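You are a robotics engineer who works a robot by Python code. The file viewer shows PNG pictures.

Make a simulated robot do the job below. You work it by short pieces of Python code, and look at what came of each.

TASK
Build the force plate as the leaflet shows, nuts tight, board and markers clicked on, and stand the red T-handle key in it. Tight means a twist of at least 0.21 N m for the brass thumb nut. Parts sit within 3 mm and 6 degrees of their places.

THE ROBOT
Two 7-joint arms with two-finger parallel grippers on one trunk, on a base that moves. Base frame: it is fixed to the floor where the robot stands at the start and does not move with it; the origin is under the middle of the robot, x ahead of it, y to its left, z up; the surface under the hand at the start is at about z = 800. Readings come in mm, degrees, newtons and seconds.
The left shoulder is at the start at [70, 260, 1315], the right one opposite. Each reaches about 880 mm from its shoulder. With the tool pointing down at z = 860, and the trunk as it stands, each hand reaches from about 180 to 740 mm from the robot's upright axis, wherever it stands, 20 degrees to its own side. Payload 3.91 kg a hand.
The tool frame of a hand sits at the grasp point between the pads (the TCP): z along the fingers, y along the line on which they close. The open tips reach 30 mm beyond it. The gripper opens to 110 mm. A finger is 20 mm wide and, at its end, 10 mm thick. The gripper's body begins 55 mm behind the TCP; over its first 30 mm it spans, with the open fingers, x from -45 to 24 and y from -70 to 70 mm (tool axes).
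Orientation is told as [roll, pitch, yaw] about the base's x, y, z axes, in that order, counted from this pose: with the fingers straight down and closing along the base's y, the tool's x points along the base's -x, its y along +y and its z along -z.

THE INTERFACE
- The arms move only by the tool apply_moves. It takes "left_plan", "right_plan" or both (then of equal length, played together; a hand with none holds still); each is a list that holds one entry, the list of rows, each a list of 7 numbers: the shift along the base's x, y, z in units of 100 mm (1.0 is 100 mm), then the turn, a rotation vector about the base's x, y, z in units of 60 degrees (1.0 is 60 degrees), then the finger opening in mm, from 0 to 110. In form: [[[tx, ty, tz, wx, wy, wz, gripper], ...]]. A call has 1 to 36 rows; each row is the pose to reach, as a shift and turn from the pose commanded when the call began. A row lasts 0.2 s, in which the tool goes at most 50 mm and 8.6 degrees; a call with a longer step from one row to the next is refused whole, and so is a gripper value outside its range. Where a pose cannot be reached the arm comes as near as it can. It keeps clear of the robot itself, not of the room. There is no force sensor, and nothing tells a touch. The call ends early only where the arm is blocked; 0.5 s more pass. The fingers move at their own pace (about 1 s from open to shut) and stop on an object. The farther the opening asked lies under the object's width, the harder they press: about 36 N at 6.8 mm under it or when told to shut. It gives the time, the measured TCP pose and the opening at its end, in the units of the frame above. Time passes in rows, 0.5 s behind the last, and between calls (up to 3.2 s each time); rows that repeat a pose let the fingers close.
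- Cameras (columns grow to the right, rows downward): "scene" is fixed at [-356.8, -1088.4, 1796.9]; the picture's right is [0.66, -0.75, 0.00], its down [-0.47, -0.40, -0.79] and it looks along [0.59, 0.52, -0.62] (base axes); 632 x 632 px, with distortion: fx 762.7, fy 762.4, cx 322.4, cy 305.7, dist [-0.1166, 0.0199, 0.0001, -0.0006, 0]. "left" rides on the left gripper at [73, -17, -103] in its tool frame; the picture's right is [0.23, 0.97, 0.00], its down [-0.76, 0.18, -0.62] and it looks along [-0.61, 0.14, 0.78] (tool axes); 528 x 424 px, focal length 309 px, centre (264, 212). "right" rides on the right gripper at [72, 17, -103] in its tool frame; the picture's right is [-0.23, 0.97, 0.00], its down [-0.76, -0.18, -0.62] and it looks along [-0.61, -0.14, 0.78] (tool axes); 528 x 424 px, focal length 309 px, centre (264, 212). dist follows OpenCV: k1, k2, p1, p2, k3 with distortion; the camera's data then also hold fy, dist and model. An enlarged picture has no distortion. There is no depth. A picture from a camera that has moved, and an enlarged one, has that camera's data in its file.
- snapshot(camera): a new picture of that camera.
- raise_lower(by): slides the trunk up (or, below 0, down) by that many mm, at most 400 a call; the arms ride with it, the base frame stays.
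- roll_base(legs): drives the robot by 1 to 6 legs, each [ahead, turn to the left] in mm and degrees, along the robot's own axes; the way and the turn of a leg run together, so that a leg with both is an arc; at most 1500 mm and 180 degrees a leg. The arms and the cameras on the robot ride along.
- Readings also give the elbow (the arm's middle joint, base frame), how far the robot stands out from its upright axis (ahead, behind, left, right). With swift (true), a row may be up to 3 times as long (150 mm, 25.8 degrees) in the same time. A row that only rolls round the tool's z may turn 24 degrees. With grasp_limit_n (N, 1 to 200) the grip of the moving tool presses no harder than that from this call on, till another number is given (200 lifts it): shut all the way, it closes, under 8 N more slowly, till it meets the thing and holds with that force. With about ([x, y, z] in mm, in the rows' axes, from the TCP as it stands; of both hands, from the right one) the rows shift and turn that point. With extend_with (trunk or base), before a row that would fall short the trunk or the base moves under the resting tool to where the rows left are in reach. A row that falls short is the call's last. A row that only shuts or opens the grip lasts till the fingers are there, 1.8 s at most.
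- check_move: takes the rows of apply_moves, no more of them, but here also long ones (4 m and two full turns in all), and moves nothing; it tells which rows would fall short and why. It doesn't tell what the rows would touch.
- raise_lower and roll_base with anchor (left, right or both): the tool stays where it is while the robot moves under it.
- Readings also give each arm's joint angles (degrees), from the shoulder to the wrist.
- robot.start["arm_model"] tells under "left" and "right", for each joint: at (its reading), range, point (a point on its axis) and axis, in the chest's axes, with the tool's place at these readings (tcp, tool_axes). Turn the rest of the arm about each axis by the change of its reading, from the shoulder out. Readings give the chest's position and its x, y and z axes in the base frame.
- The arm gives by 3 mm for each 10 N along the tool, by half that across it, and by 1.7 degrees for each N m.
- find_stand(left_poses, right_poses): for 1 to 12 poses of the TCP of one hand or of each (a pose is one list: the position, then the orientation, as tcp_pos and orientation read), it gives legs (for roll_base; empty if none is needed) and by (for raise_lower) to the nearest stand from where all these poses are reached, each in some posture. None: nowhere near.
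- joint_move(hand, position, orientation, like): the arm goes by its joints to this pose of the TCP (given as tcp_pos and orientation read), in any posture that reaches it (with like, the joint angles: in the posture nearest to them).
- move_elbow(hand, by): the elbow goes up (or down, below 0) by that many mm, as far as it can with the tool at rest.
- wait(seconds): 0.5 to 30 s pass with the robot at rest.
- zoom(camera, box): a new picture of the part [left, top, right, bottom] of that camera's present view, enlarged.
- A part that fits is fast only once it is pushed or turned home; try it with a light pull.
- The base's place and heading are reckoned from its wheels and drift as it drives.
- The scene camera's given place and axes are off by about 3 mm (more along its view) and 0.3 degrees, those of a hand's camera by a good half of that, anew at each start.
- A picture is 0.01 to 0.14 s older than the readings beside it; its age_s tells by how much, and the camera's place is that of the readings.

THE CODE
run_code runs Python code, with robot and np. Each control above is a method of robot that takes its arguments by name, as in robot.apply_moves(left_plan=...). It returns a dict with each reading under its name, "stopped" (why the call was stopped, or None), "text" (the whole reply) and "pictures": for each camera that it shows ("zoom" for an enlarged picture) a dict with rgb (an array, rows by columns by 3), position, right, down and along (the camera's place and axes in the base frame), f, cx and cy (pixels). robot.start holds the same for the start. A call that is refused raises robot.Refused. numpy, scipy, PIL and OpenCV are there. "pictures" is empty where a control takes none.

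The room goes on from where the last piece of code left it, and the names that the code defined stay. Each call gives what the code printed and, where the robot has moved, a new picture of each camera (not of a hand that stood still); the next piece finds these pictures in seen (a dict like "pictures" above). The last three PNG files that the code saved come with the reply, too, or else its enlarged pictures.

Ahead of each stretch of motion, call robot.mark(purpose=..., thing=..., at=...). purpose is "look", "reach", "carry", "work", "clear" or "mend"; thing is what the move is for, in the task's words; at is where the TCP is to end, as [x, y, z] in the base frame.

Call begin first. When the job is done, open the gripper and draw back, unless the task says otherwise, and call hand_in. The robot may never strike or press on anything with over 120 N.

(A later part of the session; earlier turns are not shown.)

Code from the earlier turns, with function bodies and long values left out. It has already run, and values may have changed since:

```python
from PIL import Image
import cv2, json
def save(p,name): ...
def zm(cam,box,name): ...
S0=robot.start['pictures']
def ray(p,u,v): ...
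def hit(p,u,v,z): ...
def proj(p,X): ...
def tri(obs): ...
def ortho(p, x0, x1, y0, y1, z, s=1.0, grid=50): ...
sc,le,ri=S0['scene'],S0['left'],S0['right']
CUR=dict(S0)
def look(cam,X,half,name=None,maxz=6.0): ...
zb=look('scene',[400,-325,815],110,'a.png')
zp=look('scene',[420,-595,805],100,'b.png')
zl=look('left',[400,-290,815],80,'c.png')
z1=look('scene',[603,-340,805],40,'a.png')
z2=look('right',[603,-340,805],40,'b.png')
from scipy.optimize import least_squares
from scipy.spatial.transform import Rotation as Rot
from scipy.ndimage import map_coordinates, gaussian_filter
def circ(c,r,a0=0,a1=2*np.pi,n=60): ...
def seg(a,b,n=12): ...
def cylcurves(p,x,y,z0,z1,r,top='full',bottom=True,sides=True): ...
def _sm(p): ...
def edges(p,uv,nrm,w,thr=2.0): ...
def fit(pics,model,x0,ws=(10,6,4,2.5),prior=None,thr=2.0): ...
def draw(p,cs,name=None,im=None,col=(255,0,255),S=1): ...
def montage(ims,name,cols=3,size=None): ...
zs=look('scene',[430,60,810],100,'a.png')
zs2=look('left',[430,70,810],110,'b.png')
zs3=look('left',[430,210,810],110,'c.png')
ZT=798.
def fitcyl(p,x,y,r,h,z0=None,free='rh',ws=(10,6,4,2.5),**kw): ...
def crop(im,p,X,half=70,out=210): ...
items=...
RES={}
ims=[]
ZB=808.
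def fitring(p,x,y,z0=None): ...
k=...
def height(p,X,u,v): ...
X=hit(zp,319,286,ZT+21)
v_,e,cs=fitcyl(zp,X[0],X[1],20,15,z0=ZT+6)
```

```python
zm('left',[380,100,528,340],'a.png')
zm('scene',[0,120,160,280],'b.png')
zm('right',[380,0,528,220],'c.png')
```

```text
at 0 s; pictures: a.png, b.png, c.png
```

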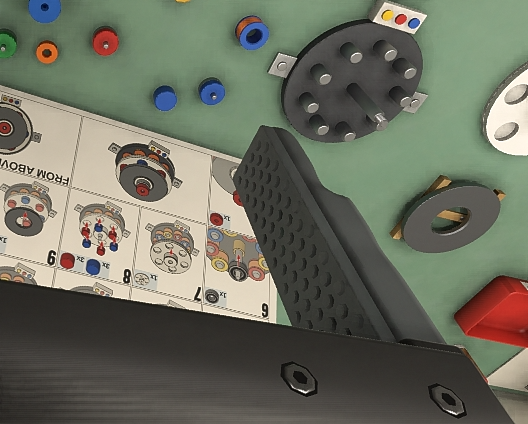

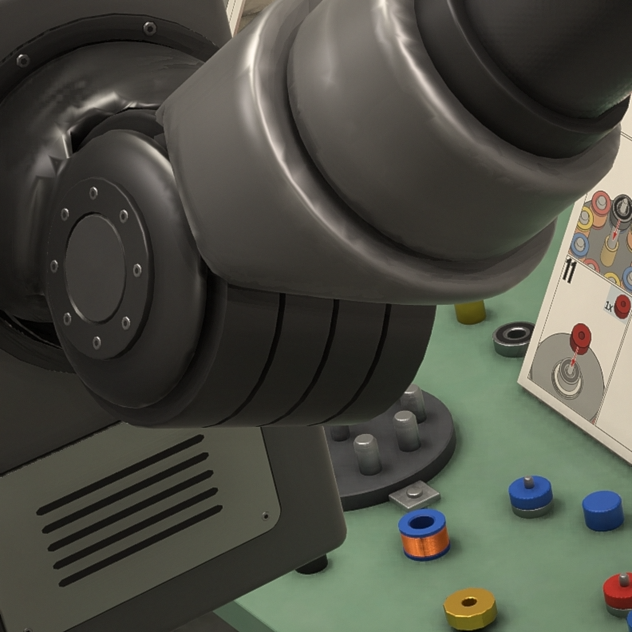

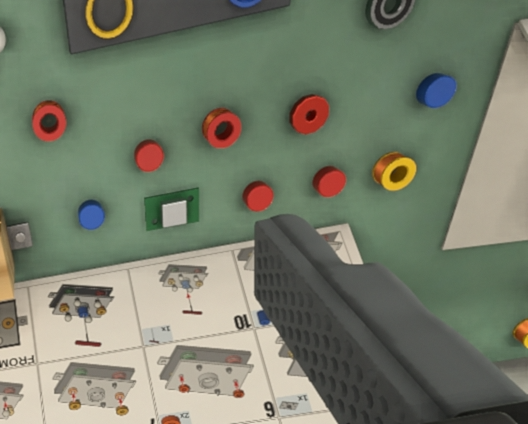

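```python
zk=zm('scene',[395,270,525,410],'a.png')
zk2=zm('right',[140,90,300,240],'b.png')
zm('scene',[0,0,632,632],'c.png');
```

```text
at 0 s; pictures: a.png, b.png, c.png
```

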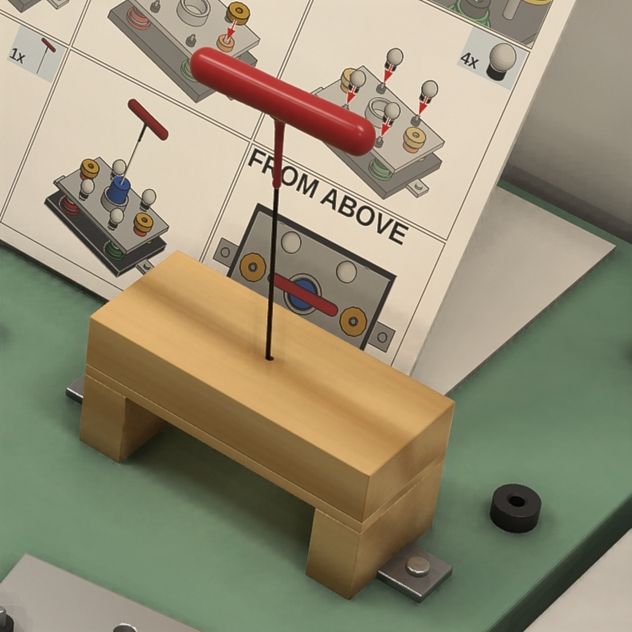

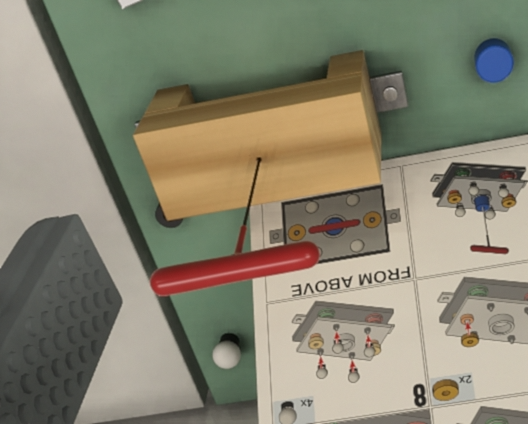

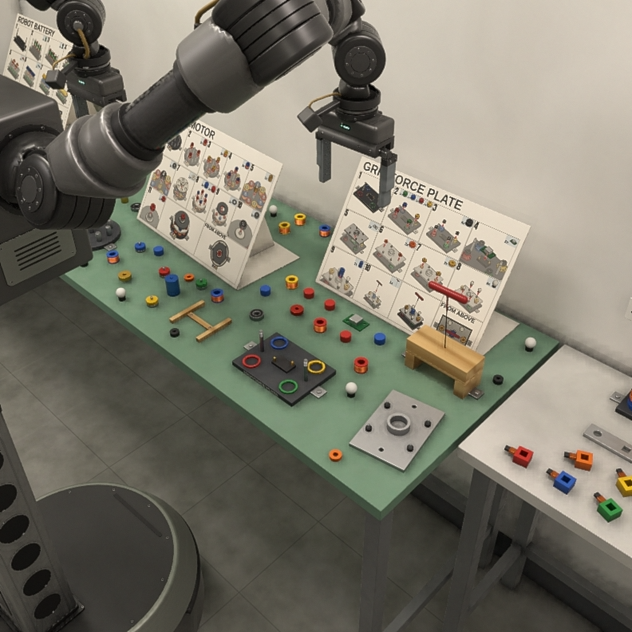

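```python
print('key hole',tri([(zk,269,358),(zk2,259,160)]))
print('sleeve end',tri([(zk,276,186),(zk2,243,228)]))
print('handle L',tri([(zk,208,65),(zk2,307,254)]),'handle R',tri([(zk,357,137),(zk2,165,282)]))
print('stand corners',tri([(zk,89,318),(zk2,367,79)]),tri([(zk,368,477),(zk2,133,138)]),tri([(zk,455,402),(zk2,163,218)]),tri([(zk,179,250),(zk2,381,158)]))
# leaflets: bottom corners on table, plane tilt from symmetrical shape
def leaf(bl,br,tl,tr):
    A=hit(sc,*bl,ZT);B=hit(sc,*br,ZT); e=(B-A)/np.linalg.norm(B-A)
    out=[A,B]
    for P,t in ((A,tl),(B,tr)):
        if t is None: continue
        o,d=ray(sc,*t); s=np.dot(P-o,e)/np.dot(d,e); out.append(o+s*d)
    return np.array(out)
print(leaf((316,282),(478,366),(363,150),(537,223)))
print(leaf((132,218),(234,288),None,(282,158)))
for n,(u,v,z) in dict(m1=(114,293,ZT+21),m2=(352,392,ZT+21),m3=(537,344,ZT+21),m4=(271,206,ZT+21),p1=(169,332,ZT+10),p2=(504,381,ZT+10),sp2=(336,460,ZT+8)).items(): print(n,hit(sc,u,v,z))
print('p3',hit(le,407,90,ZT+10),'nut2',hit(le,148,229,ZT+12))
def P(x,y,z=836,yaw=0): return [x,y,z,0,0,yaw]
rings=[P(440,-277),P(363,-273),P(359,-378),P(435,-381)]
cells=[P(478,233),P(450,105),P(476,5),P(360,38)]
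for nm,kw in dict(R=dict(right_poses=rings+cells),L=dict(left_poses=rings+cells),Rp=dict(right_poses=rings+cells+[P(350,283),P(650,-667),P(328,-79)]),Rfar=dict(right_poses=rings+[P(780,-664),P(650,-667),P(765,-143)]),both=dict(left_poses=rings+cells+[P(805,100),P(350,283)],right_poses=rings+[P(780,-664),P(650,-667),P(765,-143),P(300,-547)])).items():
    try:
        r=robot.find_stand(**kw); print(nm,r['text'])
    except Exception as e: print(nm,e)
```

```text
key hole (array([ 597.89, -570.54,  862.03]), [2.2567128643226617, 2.2567128643227683])
sleeve end (array([ 592.39, -566.47,  954.12]), [2.046266627485796, 2.0462666274858523])
handle L (array([ 593.13, -528.15,  994.17]), [2.984120597830795, 2.984120597831164]) handle R (array([ 589.27, -600.43,  997.83]), [1.6620480454200424, 1.6620480454199638])
stand corners (array([ 567.53, -495.68,  859.56]), [6.826873571687978, 6.826873571687795]) (array([ 565.15, -640.29,  861.86]), [1.0212182904539617, 1.0212182904539262]) (array([ 622.35, -644.  ,  863.99]), [2.4509923811603263, 2.4509923811603285]) (array([ 620.38, -500.86,  863.91]), [10.324497206362048, 10.324497206362219])
[[ 661.75 -184.55  798.  ]
 [ 661.46 -603.58  798.  ]
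 [ 815.16 -184.66 1062.16]
 [ 808.52 -603.68 1054.84]]
[[ 563.    345.51  798.  ]
 [ 527.17  -63.41  798.  ]
 [ 678.4   -76.66 1059.68]]
m1 [326.86  97.53 819.  ]
m2 [ 429.38 -476.62  819.  ]
m3 [ 771.72 -668.85  819.  ]
m4 [808.12  94.42 819.  ]
p1 [328.29 -81.83 808.  ]
p2 [ 647.68 -668.26  808.  ]
sp2 [ 296.19 -551.3   806.  ]
p3 [347.95 282.03 808.  ] nut2 [ 765.83 -140.11  810.  ]
R legs: [[0.0, 63.4], [167.7, 0.0], [0.0, -63.4]]
by: 0.0
L legs: [[0.0, -76.0], [309.2, 0.0], [0.0, 76.0]]
by: 0.0
Rp legs: [[0.0, -26.6], [167.7, 0.0], [0.0, 86.6]]
by: 0.0
Rfar legs: [[0.0, -26.6], [335.4, 0.0], [0.0, 26.6]]
by: 0.0
both legs: None
by: None
at 0 s; pictures: scene
```

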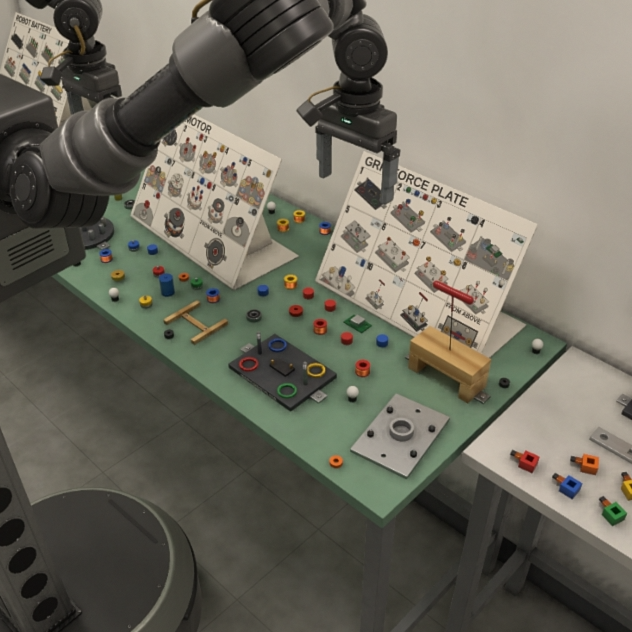

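```python
AM=robot.start['arm_model']
R0=np.diag([-1.,1,-1])
def Rof(o): return Rot.from_euler('xyz',o,degrees=True).as_matrix()@R0
def ori(R): return Rot.from_matrix(R@R0.T).as_euler('xyz',degrees=True)
def _rod(a,t):
    K=np.array([[0,-a[2],a[1]],[a[2],0,-a[0]],[-a[1],a[0],0]]); return np.eye(3)+np.sin(t)*K+(1-np.cos(t))*K@K
for h in AM:
    m=AM[h]; m['P']=np.array(m['point']); m['A']=np.array(m['axis']); m['A']/=np.linalg.norm(m['A'],axis=1)[:,None]; m['rg']=np.array(m['range']); m['T']=np.array(m['tool_axes']).T
def fk(h,q):
    m=AM[h]; R=np.eye(3); t=np.zeros(3); pts=[];ax=[]
    for i in range(7):
        pts.append(R@m['P'][i]+t); ax.append(R@m['A'][i])
        Ri=_rod(m['A'][i],np.radians(q[i]-m['at'][i])); t=t+R@(m['P'][i]-Ri@m['P'][i]); R=R@Ri
    return R@np.array(m['tcp'])+t, R@m['T'], np.array(pts), np.array(ax)
def ik(h,p,R,q0,margin=3,it=80):
    q=np.array(q0,float); rg=AM[h]['rg']; lo=rg[:,0]+margin; hi=rg[:,1]-margin
    for k in range(it):
        x,Rx,pts,ax=fk(h,q); e=np.r_[p-x,200*Rot.from_matrix(R@Rx.T).as_rotvec()]
        n=np.linalg.norm(e)
        if n<0.3: break
        J=np.vstack([np.cross(ax,x-pts).T,200*ax.T]); e=e*min(1,80/n); w=np.ones(7)
        for _ in range(3):
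            Jw=J*w; dq=np.degrees(w*(Jw.T@np.linalg.solve(Jw@Jw.T+100*np.eye(6),e)))
            bad=((q<=lo+1e-6)&(dq<0))|((q>=hi-1e-6)&(dq>0))
            if not bad.any(): break
            w[bad]=0
        q=np.clip(q+dq,lo,hi)
    return q,n
def tochest(p,R,st):
    # st = x,y,heading,chest z
    Rc=Rot.from_euler('z',st[2],degrees=True).as_matrix(); return Rc.T@(np.array(p,float)-[st[0],st[1],st[3]]),Rc.T@R
rng=np.random.default_rng(0)
def sols(h,pose,st,n=12,margin=3):
    p,R=tochest(pose[:3],Rof(pose[3:]),st); rg=AM[h]['rg']; out=[]
    for k in range(n):
        q0=AM[h]['at'] if k==0 else rng.uniform(rg[:,0],rg[:,1])
        q,e=ik(h,p,R,q0,margin)
        if e<0.5: out.append((q,fk(h,q)[2][3]))
    return out
for h in AM:
    x,R,pts,ax=fk(h,np.zeros(7)); print(h,x,'\n',R,'\n',pts,'\n',ax)
for h,pose in [('right',P(400,-328)),('right',P(360,38)),('right',P(478,233)),('left',P(400,-328)),('left',P(478,233))]:
    print(h,pose)
    for q,e in sols(h,pose,[0,0,0,1315],10): print('   ',q.round(),e.round())
```

```text
left [  70.16  260.3  -878.07] 
 [[-1. -0.  0.]
 [-0.  1. -0.]
 [-0. -0. -1.]] 
 [[  69.8   188.      0.  ]
 [  69.81  260.4    -0.03]
 [  69.83  260.41 -113.55]
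 [ 100.96  260.38 -378.46]
 [  70.06  260.24 -610.53]
 [  70.09  260.21 -688.07]
 [  70.08  260.26 -743.07]] 
 [[ 0. -1.  0.]
 [ 1. -0.  0.]
 [-0.  0.  1.]
 [ 0. -1.  0.]
 [ 1.  0.  0.]
 [ 0. -1.  0.]
 [-0.  0.  1.]]
right [  69.93 -259.95 -877.98] 
 [[-1. -0.  0.]
 [-0.  1. -0.]
 [-0. -0. -1.]] 
 [[  69.8  -187.5     0.1 ]
 [  69.81 -259.9     0.1 ]
 [  69.85 -259.96 -113.42]
 [ 100.89 -259.96 -378.31]
 [  69.92 -260.   -610.41]
 [  69.91 -259.96 -687.98]
 [  69.95 -259.97 -742.98]] 
 [[ 0. -1.  0.]
 [-1.  0. -0.]
 [ 0. -0. -1.]
 [-0. -1.  0.]
 [-1.  0. -0.]
 [ 0. -1.  0.]
 [ 0. -0. -1.]]
right [400, -328, 836, 0, 0, 0]
right [360, 38, 836, 0, 0, 0]
    [  10.   -8.  -49.   97.    8. -109.   42.] [ 156. -185. -362.]
right [478, 233, 836, 0, 0, 0]
left [400, -328, 836, 0, 0, 0]
left [478, 233, 836, 0, 0, 0]
    [  73.   30. -108.   93.  -64.  -16.  151.] [ 394.  425. -109.]
    [  73.   30. -108.   93.  -64.  -16.  151.] [ 394.  425. -108.]
at 0 s; pictures: none, as the robot has not moved
```

```python
import time
def ik(h,p,R,q0,margin=3,it=40):
    rg=AM[h]['rg']; lo=rg[:,0]+margin; hi=rg[:,1]-margin; c={}
    def f(q):
        x,Rx,pts,ax=fk(h,q); c['J']=np.vstack([np.cross(ax,x-pts).T,200*ax.T])*np.pi/180
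        return -np.r_[p-x,200*Rot.from_matrix(R@Rx.T).as_rotvec()]
    s=least_squares(f,np.clip(q0,lo+.1,hi-.1),jac=lambda q:c['J'],bounds=(lo,hi),max_nfev=it,ftol=1e-4)
    return s.x,np.linalg.norm(s.fun)
SEED={'right':[[-24,134,27,108,-71,35,134],[10,20,-30,90,-20,-100,20],[20,50,-50,90,-40,-70,40],[50,70,-40,90,-60,-40,60],[70,30,-108,93,-64,-16,151],[0,100,0,90,-70,0,90],[40,10,-60,60,-30,-80,60]]}
SEED['left']=[[137,5,-99,129,-54,33,-139]]+SEED['right']
def sols(h,pose,st,n=6,margin=3):
    p,R=tochest(pose[:3],Rof(pose[3:]),st); rg=AM[h]['rg']; out=[]
    for q0 in SEED[h]+[rng.uniform(rg[:,0],rg[:,1]) for _ in range(n)]:
        q,e=ik(h,p,R,np.array(q0,float),margin)
        if e<0.5: out.append((q,fk(h,q)[2][3]))
    return out
t=time.time()
for h,pose in [('right',P(400,-328)),('right',P(360,38)),('right',P(478,233)),('left',P(400,-328)),('left',P(478,233))]:
    print(h,pose)
    for q,e in sols(h,pose,[0,0,0,1315]): print('   ',q.round(),e.round())
print(time.time()-t)
def chk(h,pts):
    st=ST; p0=np.array(st[h+'_tcp_pos']); Rz=Rof(st[h+'_orientation'])
    rows=[list((np.array(p[:3])-p0)/100)+list(np.degrees(Rot.from_matrix(Rof(p[3:])@Rz.T).as_rotvec())/60)+[60] for p in pts]
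    return robot.check_move(**{h+'_plan':[[[float(a) for a in r] for r in rows]]})
ST=robot.start
print(chk('right',[P(400,-328,1000),P(400,-328)])['text'])
print(chk('right',[P(400,-328,1000),P(400,-328),P(360,38,900),P(360,38),P(476,5),P(450,105),P(478,233)])['text'])
print(chk('left',[P(360,38,900),P(478,233),P(440,-277),P(363,-273),P(359,-378)])['text'])
```

```text
right [400, -328, 836, 0, 0, 0]
    [ 51.  49. -78. 106. -78. -29. 141.] [ 284. -526. -165.]
    [ 53.  49. -82. 107. -76. -28. 142.] [ 289. -527. -157.]
    [ 50.  49. -76. 106. -79. -29. 141.] [ 282. -526. -169.]
    [ 49.  49. -75. 106. -80. -29. 141.] [ 280. -525. -172.]
    [ 48.  49. -74. 106. -81. -30. 141.] [ 279. -525. -174.]
    [ 54.  49. -83. 107. -76. -28. 142.] [ 290. -527. -155.]
right [360, 38, 836, 0, 0, 0]
    [  12.   -7.  -51.   96.   14. -110.   38.] [ 163. -190. -361.]
    [  12.   -7.  -53.   96.   17. -110.   37.] [ 166. -191. -361.]
    [  17.   -5.  -62.   95.   37. -111.   26.] [ 192. -201. -354.]
    [  19.   -4.  -65.   94.   44. -112.   22.] [ 202. -203. -351.]
    [  17.   -5.  -63.   95.   40. -111.   25.] [ 196. -202. -353.]
right [478, 233, 836, 0, 0, 0]
left [400, -328, 836, 0, 0, 0]
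left [478, 233, 836, 0, 0, 0]
    [  14.    6.  -17.   97.   27. -111.  -10.] [ 187.  289. -360.]
    [ 59.  31. -82.  90. -80. -26. 144.] [ 362.  432. -171.]
    [ 63.  32. -89.  91. -76. -23. 146.] [ 371.  433. -155.]
    [  72.   30. -107.   93.  -65.  -16.  151.] [ 393.  426. -111.]
    [ 58.  31. -81.  90. -81. -26. 144.] [ 361.  432. -173.]
    [  13.    6.  -17.   97.   27. -111.  -10.] [ 187.  288. -360.]
    [ 59.  31. -82.  90. -81. -26. 144.] [ 362.  432. -172.]
    [ 59.  31. -82.  90. -80. -26. 144.] [ 363.  432. -170.]
    [  16.    9.  -25.   96.   42. -112.  -18.] [ 199.  307. -354.]
    [  12.   -5.    5.   98.  -18. -110.   13.] [ 179.  229. -363.]
2.748349189758301
right hand would fall short: row 2 (row 2: joint 1, 2 at its end (1 is at the shoulder); short by 120.0 mm and 0.0 degrees; another posture of the arm reaches the last pose; with extend_with the robot looks for a place from which the rows are in reach)
right hand would fall short: row 2, 3, 4, 5, 6, 7 (row 2: joint 1, 2 at its end (1 is at the shoulder); short by 120.0 mm and 0.0 degrees; no clear posture reaches the last pose from here; with extend_with the robot looks for a place from which the rows are in reach)
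left hand would fall short: row 2, 3, 4, 5 (row 2: joint 3, 7 at its end (1 is at the shoulder); short by 119.0 mm and 0.0 degrees; no clear posture reaches the last pose from here; with extend_with the robot looks for a place from which the rows are in reach)
at 0 s; pictures: scene
```

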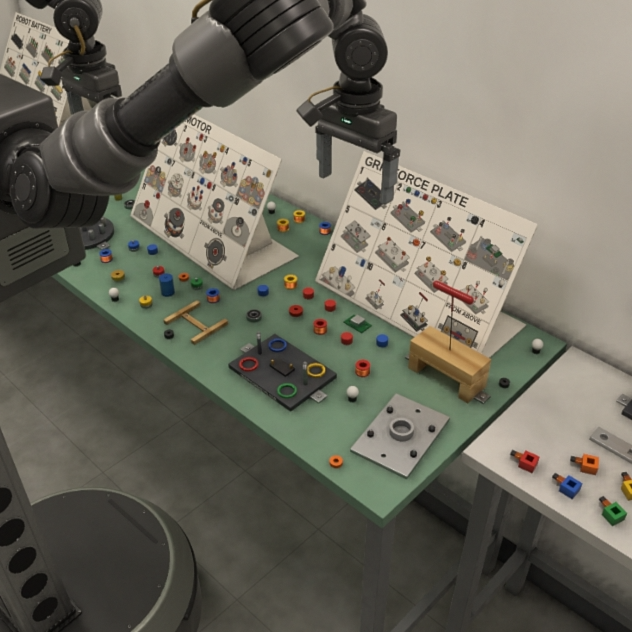

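```python
def rx(t): c,s=np.cos(t),np.sin(t);o=np.ones_like(t);z=0*t;return np.stack([np.stack([o,z,z],-1),np.stack([z,c,-s],-1),np.stack([z,s,c],-1)],-2)
def ry(t): c,s=np.cos(t),np.sin(t);o=np.ones_like(t);z=0*t;return np.stack([np.stack([c,z,s],-1),np.stack([z,o,z],-1),np.stack([-s,z,c],-1)],-2)
def rz(t): c,s=np.cos(t),np.sin(t);o=np.ones_like(t);z=0*t;return np.stack([np.stack([c,-s,z],-1),np.stack([s,c,z],-1),np.stack([z,z,o],-1)],-2)
N=1500000
rg=AM['left']['rg']; Q=rng.uniform(rg[:4,0],rg[:4,1],(N,4)); q=np.radians(Q)
R3=ry(-q[:,0])@rx(q[:,1])@rz(q[:,2]); E=R3@np.array([31,0,-378.4]); R4=R3@ry(-q[:,3]); W5=E+R4@np.array([-31,0,-232.])
d=R4[:,2,:]  # world up in link4 frame ; need Rx(q5)Ry(-q6) z = d
q6=-np.arcsin(np.clip(d[:,0],-1,1)); q5=np.arctan2(-d[:,1],d[:,2])
fl=np.abs(q5)>np.pi/2; q5=np.where(fl,q5-np.sign(q5)*np.pi,q5); q6=np.where(fl,np.sign(q6)*np.pi-q6,q6)
R5=R4@rx(q5); W6=W5+R5@np.array([0,0,-77.5]); R6=R5@ry(-q6); yaw0=np.degrees(np.arctan2(R6[:,1,0],R6[:,0,0]))
QQ=np.c_[Q,np.degrees(q5),np.degrees(q6)]
marg=np.minimum(QQ-rg[:6,0],rg[:6,1]-QQ).min(1)
ok=(marg>0); QQ=QQ[ok];marg=marg[ok];TC=W6[ok]-[0,0,190];EL=E[ok];yaw0=yaw0[ok]
print(ok.sum())
import itertools
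for dz in (-480,-380,-280,-200,-120):
    s=(np.abs(TC[:,2]-dz)<20)&(QQ[:,2]<0)&(EL[:,2]>TC[:,2]+230)&(QQ[:,1]<90)
    T=TC[s];m=marg[s]
    print('tcp z rel shoulder',dz,' cols y=',list(range(400,-651,-75)))
    for x in range(675,74,-75):
        print('%4d'%x,' '.join('%3d'%(m[k].max()) if (k:=(np.abs(T[:,0]-x)<20)&(np.abs(T[:,1]-y)<20)).any() else '  .' for y in range(400,-651,-75)))
```

```text
703766
tcp z rel shoulder -480  cols y= [400, 325, 250, 175, 100, 25, -50, -125, -200, -275, -350, -425, -500, -575, -650]
 675   .   .   .   .   .   .   .   .   .   .   .   .   .   .   .
 600   .   .   .  10  17  29  20  13   9   .   .   .   .   .   .
 525   .  13  28  28  25  23  27  23  18  10   .   .   .   .   .
 450  27  31  31  29  29  24  27  26  24  12   7   .   .   .   .
 375  28  29  32  29  30  27  26  24  23  18   8   .   .   .   .
 300  36  36  33  31  27  27  23  24  19  18   8   0   .   .   .
 225  41  38  37  29  22  18  16  20  19  12   7   .   .   .   .
 150  51  42  33  22  15  13  12  15  14   8   1   .   .   .   .
  75   .   .  25  18  11   8   7   6   6   .   .   .   .   .   .
tcp z rel shoulder -380  cols y= [400, 325, 250, 175, 100, 25, -50, -125, -200, -275, -350, -425, -500, -575, -650]
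 675   .   .   .   .   1  16  12   .   .   .   .   .   .   .   .
 600   .   .   8  19  21  21  19  21  12   4   .   .   .   .   .
 525   .  19  21  18  22  24  23  23  17  12   .   .   .   .   .
 450  20  20  22  22  23  24  21  22  24  18   8   .   .   .   .
 375  23  20  22  21  21  23  21  20  17  17   9   .   .   .   .
 300  22  22  20  18  19  18  20  22  21  16   8   .   .   .   .
 225  23  21  22  14  10   3   6  12  18  10   4   .   .   .   .
 150   .   .   .   8   .   .   .   3   8   3   .   .   .   .   .
  75   .   .   .   .   .   .   .   .   .   .   .   .   .   .   .
tcp z rel shoulder -280  cols y= [400, 325, 250, 175, 100, 25, -50, -125, -200, -275, -350, -425, -500, -575, -650]
 675   .   .   .   .   .   8   .   .   .   .   .   .   .   .   .
 600   .   .   9  14  14  18  18  16  11   5   .   .   .   .   .
 525   .  12  14  15  12  20  18  22  22  14   2   .   .   .   .
 450  12  15  11  15  16  18  19  23  24  17   6   .   .   .   .
 375  11   9  12  16  18  20  20  21  23  16   9   0   .   .   .
 300   6   5   8  12  14   9  10  14  23  15   9   .   .   .   .
 225   .   .   0   7   .   .   .   0   9  13   3   .   .   .   .
 150   .   .   .   .   .   .   .   .   0   5   .   .   .   .   .
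  75   .   .   .   .   .   .   .   .   .   .   .   .   .   .   .
tcp z rel shoulder -200  cols y= [400, 325, 250, 175, 100, 25, -50, -125, -200, -275, -350, -425, -500, -575, -650]
 675   .   .   .   .   .   .   .   .   .   .   .   .   .   .   .
 600   .   .   3   8  13  15  15  10  11   0   .   .   .   .   .
 525   .   8  11  11  13  18  16  19  17  13   3   .   .   .   .
 450   4   7  10  12  14  17  22  23  25  15   6   .   .   .   .
 375   2   4   6   7  15  19  19  25  23  17   7   .   .   .   .
 300   .   .   3   8   8   6   7  10  20  20   7   0   .   .   .
 225   .   .   .   0   .   .   .   .   8  14   8   .   .   .   .
 150   .   .   .   .   .   .   .   .   .   6   0   .   .   .   .
  75   .   .   .   .   .   .   .   .   .   .   .   .   .   .   .
tcp z rel shoulder -120  cols y= [400, 325, 250, 175, 100, 25, -50, -125, -200, -275, -350, -425, -500, -575, -650]
 675   .   .   .   .   .   .   .   .   .   .   .   .   .   .   .
 600   .   .   .   0   4   9   9   9   9   .   .   .   .   .   .
 525   .   2   6   8  11  12  18  20  21  12   .   .   .   .   .
 450   0   2   5   7  14  17  18  22  24  19   7   .   .   .   .
 375   .   .   0   5  14  17  20  24  28  20  12   .   .   .   .
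 300   .   .   .   5  10   8   9  13  22  22  12   0   .   .   .
 225   .   .   .   .   .   .   .   1   9  18  10   0   .   .   .
 150   .   .   .   .   .   .   .   .   0  10   6   .   .   .   .
  75   .   .   .   .   .   .   .   .   .   6   2   .   .   .   .
at 0 s; pictures: none, as the robot has not moved
```

```python
zt=zm('scene',[300,400,532,632],'a.png')
zg=zm('scene',[270,10,470,210],'b.png')
zbs=zm('scene',[0,350,282,632],'c.png')
print(hit(sc,385,518,ZT),hit(sc,568,346,ZT),hit(sc,62,270,ZT),hit(sc,300,204,ZT))
```

```text
[ 260.91 -682.64  798.  ] [ 831.94 -711.15  798.  ] [315.5  286.76 798.  ] [889.12  70.44 798.  ]
at 0 s; pictures: a.png, b.png, c.png
```

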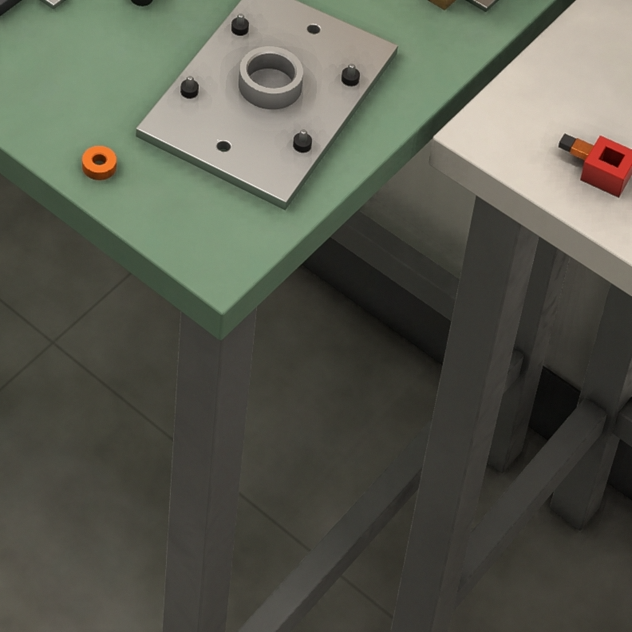

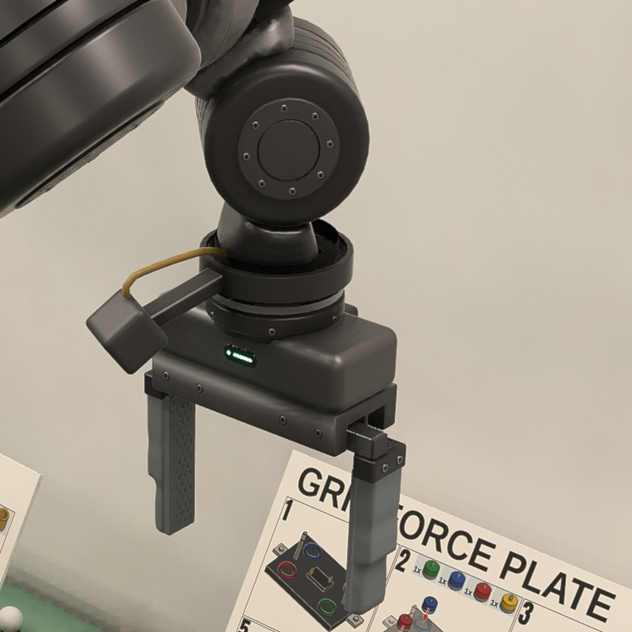

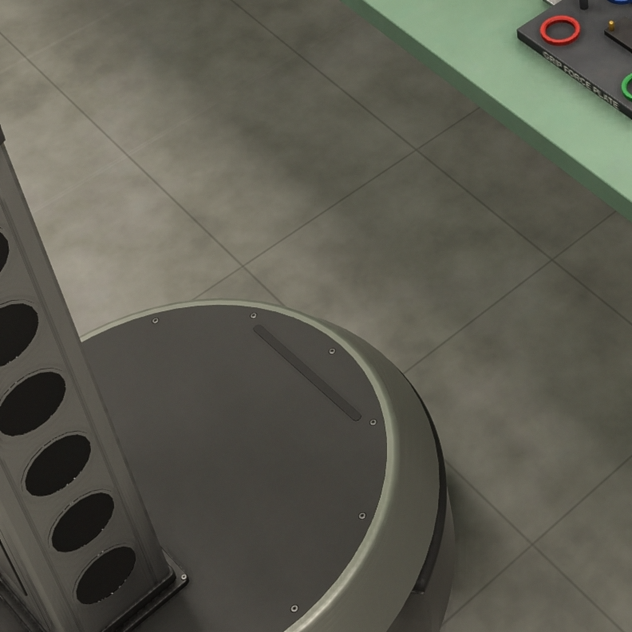

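```python
def can(h,poses,st):
    out=[]
    for ps in poses:
        p,R=tochest(ps[:3],Rof(ps[3:]),[st[0],st[1],st[2],0]); out.append([float(a) for a in list(p)+list(ori(R))])
    r=robot.find_stand(**{h+'_poses':out}); return r['legs'],r['by']
Ls=dict(blue=(478,233),yel=(360,38),ringB=(440,-277),ringR=(363,-273),ringG=(359,-378),ringY=(435,-381),pad1=(328,-80),pad3=(348,282),nut2=(766,-140),m4=(808,97))
Rs=dict(ringB=(440,-277),ringR=(363,-273),ringG=(359,-378),board=(608,-340),pad2=(648,-668),sp2=(296,-551),m3=(772,-669),plate=(420,-596))
for st in ([20,-315,0],[100,-315,0],[200,-315,0]):
    print(st)
    t=time.time()
    for h,D,yw in (('left',Ls,180),('right',Rs,0)):
        print(' ',h,{k:(lambda r:'ok' if r[0]==[] and not r[1] else r)(can(h,[P(*v,834,yw)],st)) for k,v in D.items()})
    print(time.time()-t)
```

```text
[20, -315, 0]
  left {'blue': ([], -100.0), 'yel': 'ok', 'ringB': 'ok', 'ringR': 'ok', 'ringG': 'ok', 'ringY': 'ok', 'pad1': 'ok', 'pad3': 'ok', 'nut2': ([[225.0, 0.0]], 0.0), 'm4': ([[225.0, 0.0]], -100.0)}
  right {'ringB': 'ok', 'ringR': 'ok', 'ringG': 'ok', 'board': ([[0.0, 45.0], [106.1, 0.0], [0.0, -45.0]], 0.0), 'pad2': ([[75.0, 0.0]], -100.0), 'sp2': ([], 100.0), 'm3': ([[225.0, 0.0]], 0.0), 'plate': 'ok'}
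4.929413080215454
[100, -315, 0]
  left {'blue': 'ok', 'yel': 'ok', 'ringB': 'ok', 'ringR': 'ok', 'ringG': 'ok', 'ringY': 'ok', 'pad1': 'ok', 'pad3': 'ok', 'nut2': ([[150.0, 0.0]], 0.0), 'm4': ([[150.0, 0.0]], -100.0)}
  right {'ringB': 'ok', 'ringR': 'ok', 'ringG': 'ok', 'board': ([], -100.0), 'pad2': ([], -100.0), 'sp2': 'ok', 'm3': ([[150.0, 0.0]], 0.0), 'plate': 'ok'}
4.553705930709839
[200, -315, 0]
  left {'blue': 'ok', 'yel': 'ok', 'ringB': 'ok', 'ringR': 'ok', 'ringG': 'ok', 'ringY': 'ok', 'pad1': 'ok', 'pad3': 'ok', 'nut2': ([], -100.0), 'm4': ([[0.0, 45.0], [106.1, 0.0], [0.0, -45.0]], 0.0)}
  right {'ringB': 'ok', 'ringR': 'ok', 'ringG': 'ok', 'board': 'ok', 'pad2': 'ok', 'sp2': 'ok', 'm3': ([], -100.0), 'plate': 'ok'}
4.545233488082886
at 0 s; pictures: scene
```

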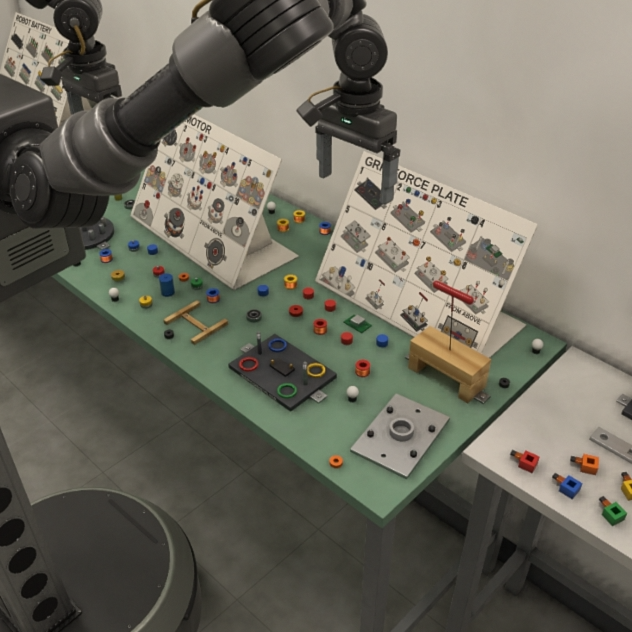

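```python
Mir=np.diag([1.,-1,1])
_q4=np.radians(np.linspace(13,150,600)); _v=np.array([31,0,232.])+ry(_q4)@np.array([-31,0,378.4]); _d=np.linalg.norm(_v,axis=1)
RG=AM['left']['rg']
def allik(h,p,R,dq7=3):
    # chest-frame pose -> all joint solutions (n,7), elbow (n,3), w5 (n,3)
    if h=='right': p=Mir@p; R=Mir@R@Mir
    R7=R@R0; S=np.array([69.8,260.3,0]); W6=p+R7[:,2]*190-S
    q7=np.radians(np.arange(-171,172,dq7)); R6=R7@rz(-q7); g=np.radians(np.arange(-116,117,2.))
    def ev(R6,q6):
        R5=R6@ry(q6); v=-(W6+77.5*R5[...,2]); d=np.linalg.norm(v,axis=-1)
        q4=np.interp(-d,-_d,_q4,left=np.nan,right=np.nan); vx=np.interp(q4,_q4,_v[:,0]); vz=np.interp(q4,_q4,_v[:,2])
        return (v*R5[...,0]).sum(-1)-vx,R5,v,q4,vx,vz
    F=ev(R6[:,None],np.broadcast_to(g,(len(q7),len(g))))[0]
    i,j=np.nonzero(F[:,:-1]*F[:,1:]<0); q6=g[j]+(g[1]-g[0])*F[i,j]/(F[i,j]-F[i,j+1])
    _,R5,v,q4,vx,vz=ev(R6[i],q6); x4=R5[...,0]; z4=(v-(v*x4).sum(-1)[:,None]*x4)*np.sign(vz)[:,None]; z4/=np.linalg.norm(z4,axis=1)[:,None]
    y4=np.cross(z4,x4); R4=np.stack([x4,y4,z4],-1); q5=np.arctan2((R5[...,1]*z4).sum(-1),(R5[...,1]*y4).sum(-1))
    R3=R4@ry(q4); q2=-np.arcsin(np.clip(R3[:,1,2],-1,1)); q1=-np.arctan2(R3[:,0,2],R3[:,2,2]); q3=np.arctan2(R3[:,1,0],R3[:,1,1])
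    Q=np.degrees(np.c_[q1,q2,q3,q4,q5,q6,q7[i]]); Q2=Q.copy(); Q2[:,0]+=180;Q2[:,1]=180-Q[:,1];Q2[:,2]+=180
    Q=np.r_[Q,Q2]; Q[:,:3]=(Q[:,:3]+180)%360-180
    E=np.tile(R3@np.array([31,0,-378.4])+S,(2,1)); W5=np.tile(S-v,(2,1))
    m=np.minimum(Q-RG[:,0],RG[:,1]-Q).min(1); k=m>0
    if h=='right': E=E@Mir;W5=W5@Mir
    return Q[k],E[k],W5[k],m[k]
def best(h,pose,st,fam='out'):
    p,R=tochest(pose[:3],Rof(pose[3:]),st); Q,E,W5,m=allik(h,p,R)
    k=(Q[:,5]>-75)&(Q[:,2]<0)&(Q[:,1]<100) if fam=='out' else (Q[:,5]<=-75) if fam=='down' else m>0
    if not k.any(): return None
    i=np.nonzero(k)[0][m[k].argmax()]; return Q[i],m[i],E[i],W5[i]
b=best('right',P(400,-328),[0,0,0,1315]); print(b,fk('right',b[0])[:2])
for st in itertools.product([60,100,140,200],[-315],[0],[1315,1250]):
    print(st)
    for h,D in (('left',Ls),('right',Rs)):
        print('  ',h,' '.join('%s:%s'%(k,'/'.join('%d'%b[1] if (b:=best(h,P(*v,z,180),st)) else '-' for z in (834,910))) for k,v in D.items()))
```

```text
(array([  71.47,   47.71, -110.95,  108.37,  -60.  ,  -22.27,  147.  ]), np.float64(23.995275309569834), array([ 328.  , -520.75,  -98.22]), array([ 424.63, -343.99, -217.28])) (array([ 399.98, -327.45, -478.94]), array([[-1., -0.,  0.],
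       [-0.,  1.,  0.],
       [-0.,  0., -1.]]))
(60, -315, 0, 1315)
   left blue:30/24 yel:19/- ringB:22/22 ringR:17/11 ringG:7/4 ringY:10/10 pad1:8/1 pad3:36/31 nut2:-/- m4:-/-
   right ringB:14/12 ringR:10/7 ringG:16/10 board:17/19 pad2:28/24 sp2:10/- m3:-/- plate:19/12
(60, -315, 0, 1250)
   left blue:22/14 yel:-/0 ringB:20/21 ringR:16/3 ringG:6/5 ringY:9/8 pad1:3/- pad3:25/22 nut2:-/- m4:-/-
   right ringB:13/12 ringR:9/8 ringG:19/- board:18/20 pad2:25/20 sp2:-/- m3:-/- plate:10/-
(100, -315, 0, 1315)
   left blue:30/24 yel:12/2 ringB:20/18 ringR:12/4 ringG:6/4 ringY:9/8 pad1:9/- pad3:42/32 nut2:22/21 m4:-/-
   right ringB:11/12 ringR:6/3 ringG:13/10 board:20/21 pad2:27/24 sp2:6/- m3:17/19 plate:21/4
(100, -315, 0, 1250)
   left blue:24/14 yel:4/- ringB:18/17 ringR:14/8 ringG:2/0 ringY:7/8 pad1:-/- pad3:33/- nut2:20/19 m4:-/-
   right ringB:11/9 ringR:5/3 ringG:-/5 board:20/21 pad2:22/21 sp2:-/- m3:19/18 plate:-/0
(140, -315, 0, 1315)
   left blue:32/24 yel:-/- ringB:18/12 ringR:8/- ringG:1/- ringY:7/4 pad1:6/- pad3:34/- nut2:25/23 m4:-/13
   right ringB:11/8 ringR:5/- ringG:12/- board:21/21 pad2:28/23 sp2:3/- m3:26/23 plate:6/3
(140, -315, 0, 1250)
   left blue:19/10 yel:0/- ringB:17/12 ringR:-/3 ringG:-/- ringY:6/5 pad1:-/- pad3:30/- nut2:23/21 m4:13/18
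   right ringB:7/8 ringR:1/- ringG:-/0 board:22/21 pad2:25/18 sp2:-/- m3:23/21 plate:4/-
(200, -315, 0, 1315)
   left blue:37/18 yel:7/- ringB:14/- ringR:0/- ringG:-/- ringY:2/- pad1:-/- pad3:34/- nut2:25/24 m4:27/23
   right ringB:7/3 ringR:0/- ringG:-/- board:22/20 pad2:27/21 sp2:-/- m3:27/24 plate:8/-
(200, -315, 0, 1250)
   left blue:24/14 yel:-/- ringB:11/6 ringR:-/- ringG:-/- ringY:2/0 pad1:-/- pad3:-/- nut2:23/21 m4:24/19
   right ringB:2/- ringR:-/- ringG:-/- board:21/21 pad2:24/19 sp2:-/- m3:23/22 plate:-/-
at 0 s; pictures: none, as the robot has not moved
```

```python
def bm(h,xy,z,st):
    p,R=tochest([xy[0],xy[1],z],Rof([0,0,(180 if h=='left' else 180)]),st); Q,E,W5,m=allik(h,p,R,4)
    m=np.minimum(Q[:,:6]-RG[:6,0],RG[:6,1]-Q[:,:6]).min(1)
    k=(Q[:,5]>-75)&(Q[:,2]<0)&(Q[:,1]<100)
    return m[k].max() if k.any() else -1
Ls=dict(blue=(478,233),yel=(360,38),rB=(440,-277),rR=(363,-273),rG=(359,-378),rY=(435,-381),pad1=(328,-80),m1=(327,100),nut2=(766,-140))
Rs=dict(rG=(359,-378),ctr=(400,-328),sL=(403,-266),board=(608,-340),pad2=(648,-668),sp2=(296,-551),m3=(772,-669),plate=(420,-596))
for st in itertools.product([0,40,80,120],[-315],[0,-10],[1315,1400]):
    print(st,*[h[0]+' '+' '.join('%s:%s'%(k,'/'.join('%d'%bm(h,v,z,st) for z in (834,910))) for k,v in D.items()) for h,D in (('left',Ls),('right',Rs))],sep='\n   ')
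```

```text
(0, -315, 0, 1315)
   l blue:28/21 yel:25/5 rB:23/20 rR:19/22 rG:10/8 rY:10/10 pad1:19/-1 m1:28/-1 nut2:-1/-1
   r rG:18/22 ctr:20/17 sL:12/11 board:11/12 pad2:26/22 sp2:8/5 m3:-1/-1 plate:23/14
(0, -315, 0, 1400)
   l blue:38/30 yel:35/28 rB:23/23 rR:23/21 rG:12/10 rY:10/10 pad1:29/19 m1:37/30 nut2:-1/-1
   r rG:23/22 ctr:20/19 sL:13/12 board:-1/11 pad2:-1/26 sp2:27/19 m3:-1/-1 plate:31/27
(0, -315, -10, 1315)
   l blue:32/22 yel:23/-1 rB:25/19 rR:17/13 rG:17/14 rY:19/20 pad1:16/3 m1:24/-1 nut2:-1/-1
   r rG:17/14 ctr:11/10 sL:4/3 board:-1/-1 pad2:-1/-1 sp2:22/5 m3:-1/-1 plate:24/18
(0, -315, -10, 1400)
   l blue:41/32 yel:38/23 rB:26/23 rR:23/21 rG:19/16 rY:20/20 pad1:32/8 m1:39/25 nut2:-1/-1
   r rG:18/16 ctr:13/12 sL:5/3 board:-1/-1 pad2:-1/-1 sp2:24/15 m3:-1/-1 plate:29/26
(40, -315, 0, 1315)
   l blue:32/25 yel:18/-1 rB:23/20 rR:16/17 rG:8/6 rY:10/9 pad1:10/1 m1:23/-1 nut2:-1/-1
   r rG:16/15 ctr:18/16 sL:12/10 board:15/17 pad2:26/24 sp2:-1/0 m3:-1/-1 plate:21/19
(40, -315, 0, 1400)
   l blue:37/32 yel:36/24 rB:24/21 rR:23/21 rG:11/9 rY:12/11 pad1:25/15 m1:38/24 nut2:-1/-1
   r rG:24/22 ctr:20/17 sL:13/11 board:12/14 pad2:33/27 sp2:29/-1 m3:-1/-1 plate:33/26
(40, -315, -10, 1315)
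   l blue:36/19 yel:18/4 rB:22/16 rR:16/6 rG:14/10 rY:18/18 pad1:-1/-1 m1:19/-1 nut2:16/13
   r rG:16/12 ctr:11/9 sL:4/2 board:2/1 pad2:26/22 sp2:6/6 m3:-1/-1 plate:21/19
(40, -315, -10, 1400)
   l blue:45/37 yel:33/18 rB:27/19 rR:24/18 rG:18/14 rY:20/19 pad1:28/6 m1:35/21 nut2:-1/16
   r rG:18/15 ctr:13/12 sL:7/4 board:-1/2 pad2:-1/25 sp2:24/20 m3:-1/-1 plate:30/25
(80, -315, 0, 1315)
   l blue:32/22 yel:18/-1 rB:21/18 rR:14/5 rG:5/3 rY:9/8 pad1:-1/-1 m1:13/6 nut2:-1/3
   r rG:13/3 ctr:15/10 sL:10/7 board:19/20 pad2:28/22 sp2:-1/-1 m3:-1/-1 plate:17/-1
(80, -315, 0, 1400)
   l blue:39/34 yel:33/14 rB:23/19 rR:22/18 rG:10/8 rY:12/9 pad1:28/13 m1:34/20 nut2:-1/-1
   r rG:20/19 ctr:20/17 sL:13/10 board:16/19 pad2:31/27 sp2:24/-1 m3:-1/-1 plate:29/25
(80, -315, -10, 1315)
   l blue:38/18 yel:1/0 rB:20/10 rR:19/-1 rG:10/6 rY:17/15 pad1:7/-1 m1:7/-1 nut2:24/22
   r rG:14/10 ctr:10/7 sL:3/1 board:5/7 pad2:26/24 sp2:-1/1 m3:-1/-1 plate:18/19
(80, -315, -10, 1400)
   l blue:47/40 yel:30/15 rB:24/18 rR:22/11 rG:16/12 rY:18/16 pad1:24/8 m1:32/17 nut2:17/26
   r rG:19/12 ctr:13/11 sL:7/4 board:3/5 pad2:28/27 sp2:25/8 m3:-1/-1 plate:30/24
(120, -315, 0, 1315)
   l blue:33/20 yel:13/0 rB:18/12 rR:11/9 rG:2/-1 rY:8/6 pad1:7/-1 m1:4/1 nut2:24/21
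   r rG:14/-1 ctr:12/7 sL:7/4 board:20/21 pad2:28/21 sp2:4/-1 m3:25/22 plate:7/6
(120, -315, 0, 1400)
   l blue:41/35 yel:30/-1 rB:22/19 rR:18/13 rG:9/5 rY:11/8 pad1:25/-1 m1:30/16 nut2:-1/24
   r rG:17/10 ctr:18/14 sL:12/8 board:20/20 pad2:32/28 sp2:22/6 m3:-1/25 plate:32/20
(120, -315, -10, 1315)
   l blue:42/33 yel:-1/-1 rB:19/15 rR:7/5 rG:6/2 rY:14/11 pad1:4/-1 m1:13/1 nut2:27/23
   r rG:12/4 ctr:8/5 sL:2/-1 board:9/10 pad2:27/21 sp2:-1/-1 m3:-1/-1 plate:15/-1
(120, -315, -10, 1400)
   l blue:51/42 yel:27/-1 rB:22/14 rR:19/16 rG:12/9 rY:17/13 pad1:22/5 m1:29/13 nut2:32/27
   r rG:18/9 ctr:13/9 sL:6/3 board:8/9 pad2:31/25 sp2:23/-1 m3:-1/-1 plate:27/21
at 0 s; pictures: none, as the robot has not moved
```

```python
LOG=[]
def upd(r):
    global ST
    ST=r
    for k,p in r['pictures'].items():
        if k in('scene','left','right'): p['cam']=k; CUR[k]=p
    LOG.append({k:v for k,v in r.items() if k not in('pictures','text')})
    if r['stopped']: print('STOPPED',r['stopped'])
    return r
robot.mark(purpose='reach',thing='load cells for the force plate',at=[385,-300,1323])
r=upd(robot.roll_base(legs=[[0,-77.5],[323,0],[0,75]])); print(r['text'])
if not r['stopped']:
    r=upd(robot.raise_lower(by=85)); print(r['text'])
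```

```text
clock: 9.1
left_tcp_pos: [398.3, -276.4, 1236.9]
left_orientation: [0.0, 0.0, 0.9]
left_opening: 110.0
left_joint angles: [137.1, 5.0, -99.1, 128.9, -54.1, 32.7, -139.1]
left_elbow: [407.8, -41.8, 1590.0]
right_tcp_pos: [533.2, -752.6, 1255.0]
right_orientation: [0.0, 0.0, 0.8]
right_opening: 109.8
right_joint angles: [-24.3, 134.0, 26.9, 108.4, -70.9, 35.3, 134.3]
right_elbow: [299.0, -829.5, 1553.3]
trunk travel left (down, up): [-825.0, 115.0]
robot x, y, heading: [85.6, -308.6, 0.6]
stands out: [499.0, 284.0, 338.0, 607.0]
chest position: [83.2, -307.7, 1313.9]
chest axes: [[0.9999, 0.0139, -0.0003], [-0.0139, 0.9999, -0.0001], [0.0003, 0.0001, 1.0]]
clock: 10.7
left_tcp_pos: [398.6, -276.8, 1321.6]
left_orientation: [0.0, 0.0, 0.8]
left_opening: 110.0
left_joint angles: [137.1, 4.9, -99.1, 129.0, -54.0, 32.6, -139.0]
left_elbow: [410.9, -41.7, 1673.5]
right_tcp_pos: [534.0, -754.7, 1337.6]
right_orientation: [0.0, 0.0, 0.7]
right_opening: 109.8
right_joint angles: [-24.5, 133.9, 26.9, 108.3, -70.9, 35.2, 134.3]
right_elbow: [298.6, -829.5, 1638.1]
trunk travel left (down, up): [-910.0, 30.0]
robot x, y, heading: [85.6, -308.6, 0.6]
stands out: [499.0, 284.0, 337.0, 608.0]
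chest position: [84.2, -308.2, 1401.0]
chest axes: [[0.9999, 0.0136, -0.0006], [-0.0136, 0.9999, 0.0004], [0.0006, -0.0004, 1.0]]
at 11 s; pictures: scene, right, left
```

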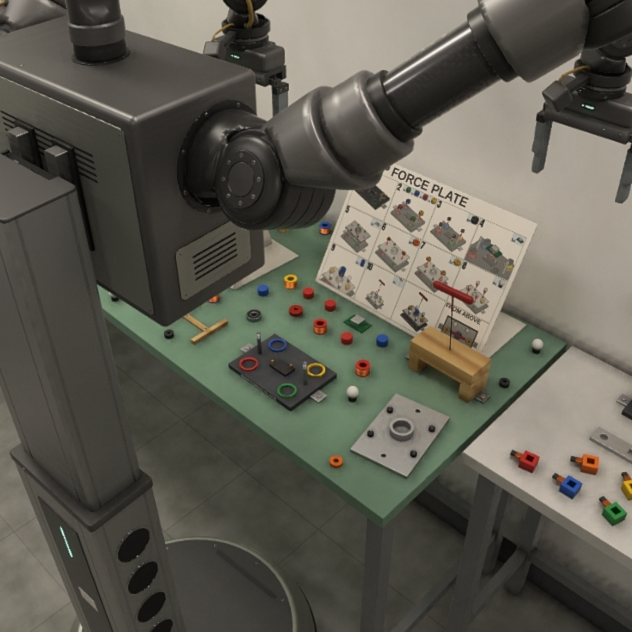

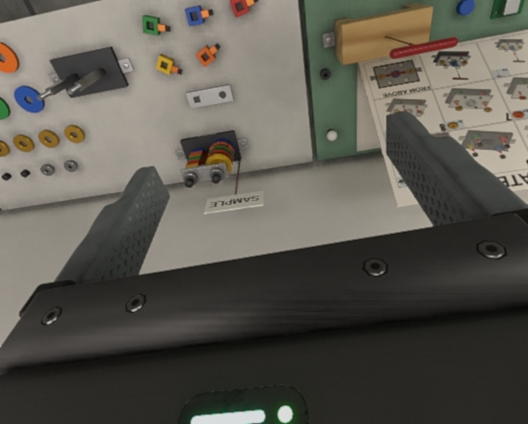

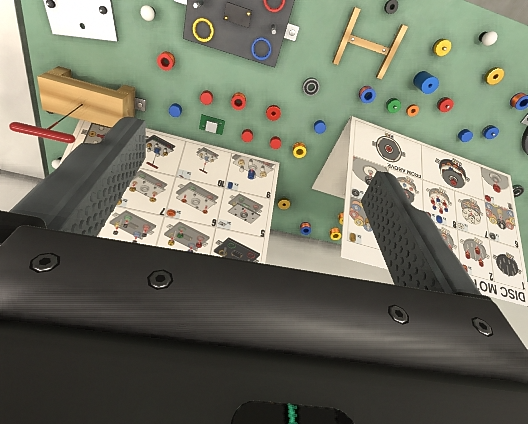

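```python
print({a:b for a,b in CUR['left'].items() if a!='rgb'})
zgap=zm('left',[255,150,375,260],'a.png')
zm('left',[440,100,528,260],'b.png')
zm('right',[290,20,420,180],'c.png');
```

```text
{'position': array([ 243.9,   12.6, 1340.1]), 'right': array([-0.23,  0.97, -0.  ]), 'down': array([0.76, 0.18, 0.62]), 'along': array([ 0.61,  0.14, -0.78]), 'f': 308.7, 'cx': 264.0, 'cy': 212.0, 'age_s': 0.111}
at 11 s; pictures: a.png, b.png, c.png
```

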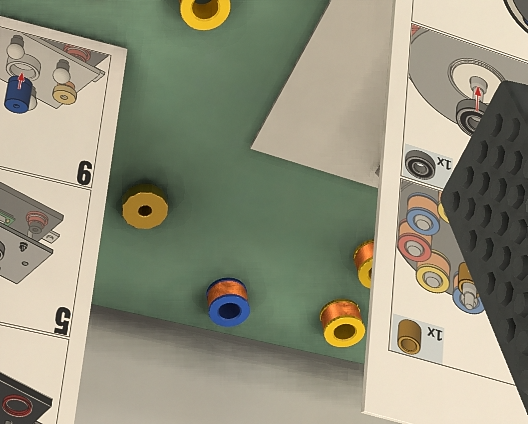

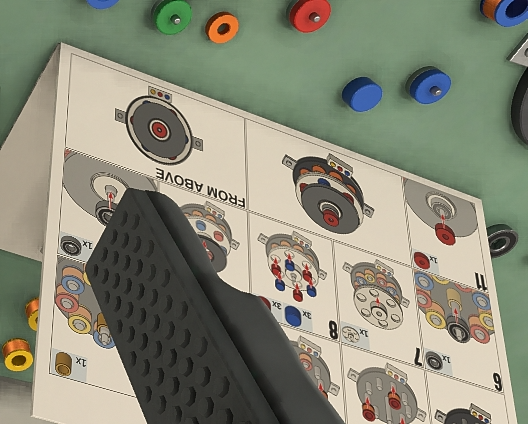

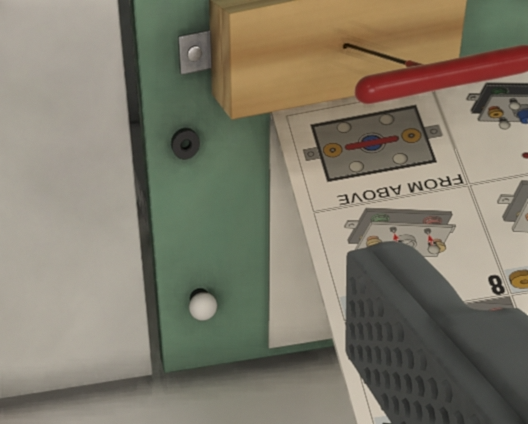

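```python
def snap(*cams):
    for c in cams:
        r=robot.snapshot(camera=c); p=r['pictures'][c]; p['cam']=c; CUR[c]=p
    return r
r=snap('left','right','scene'); print(r.keys()); print(r['text'])
def mount(h,p,st):
    R=Rof(st[h+'_orientation']); t=np.array(st[h+'_tcp_pos'])
    return R.T@(p['position']-t), R.T@np.stack([p['right'],p['down'],p['along']],1)
np.set_printoptions(precision=3)
for h in('left','right'):
    print(h,*mount(h,S0[h],robot.start),*mount(h,CUR[h],ST),sep='\n')
np.set_printoptions(precision=2)
L1=CUR['left']; ims=[]; OBS=[]
for k,(u,v,r_,h_) in dict(blue=(492,133,13,16),red=(446,106,13,16),green=(394,107,13,16),yellow=(443,47,13,16),cyl=(426,86,15,42),sp1=(413,110,11,8),pad1=(391,7,10,10)).items():
    X=hit(L1,u,v,ZT+h_); q=look('left',X-[0,0,h_/2],30)
    v_,e,cs=fitcyl(q,X[0],X[1],r_,h_); print(k,v_,e); RES[k,'L1']=v_; OBS.append((k,q))
    ims.append(crop(draw(q,cs),q,[v_[0],v_[1],ZT+h_/2],75))
for k,(u,v) in dict(ringblue=(261,48),ringyellow=(203,30)).items():
    X=hit(L1,u,v,ZB+4); q=look('left',X,30); v_,e,cs=fitring(q,X[0],X[1]); print(k,v_,e); RES[k,'L1']=v_; OBS.append((k,q))
    ims.append(crop(draw(q,cs),q,X,75))
montage(ims,'a.png',5)
```

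```text
dict_keys(['stopped', 'text', 'taken', 'pictures'])
taken
left
[  71.574  -14.771 -102.151]
[[ 0.225 -0.763 -0.607]
 [ 0.974  0.178  0.137]
 [ 0.003 -0.622  0.783]]
[  72.436  -16.39  -103.3  ]
[[ 0.227 -0.762 -0.607]
 [ 0.974  0.176  0.143]
 [-0.002 -0.623  0.782]]
right
[  72.811   16.555 -104.344]
[[-0.226 -0.761 -0.608]
 [ 0.974 -0.176 -0.141]
 [ 0.    -0.625  0.781]]
[  72.198   16.983 -104.7  ]
[[-0.228 -0.762 -0.606]
 [ 0.974 -0.178 -0.142]
 [ 0.    -0.622  0.783]]
blue [479.06 240.96  12.99  14.66] (0.09, 83)
red [450.43 112.5   12.96  14.6 ] (0.12, 87)
green [476.87  12.29  13.    14.57] (0.17, 92)
yellow [360.55  45.08  13.    14.44] (0.11, 88)
cyl [421.53  37.8   15.48  43.45] (0.16, 29)
sp1 [477.44  57.14  11.01   7.42] (0.12, 87)
pad1 [326.68 -72.25   9.93  10.42] (0.2, 78)
ringblue [ 440.8  -269.58   17.59    0.23] (0.15, 82)
ringyellow [ 436.49 -375.08   17.72   -0.2 ] (0.12, 77)
at 11 s; pictures: a.png
```

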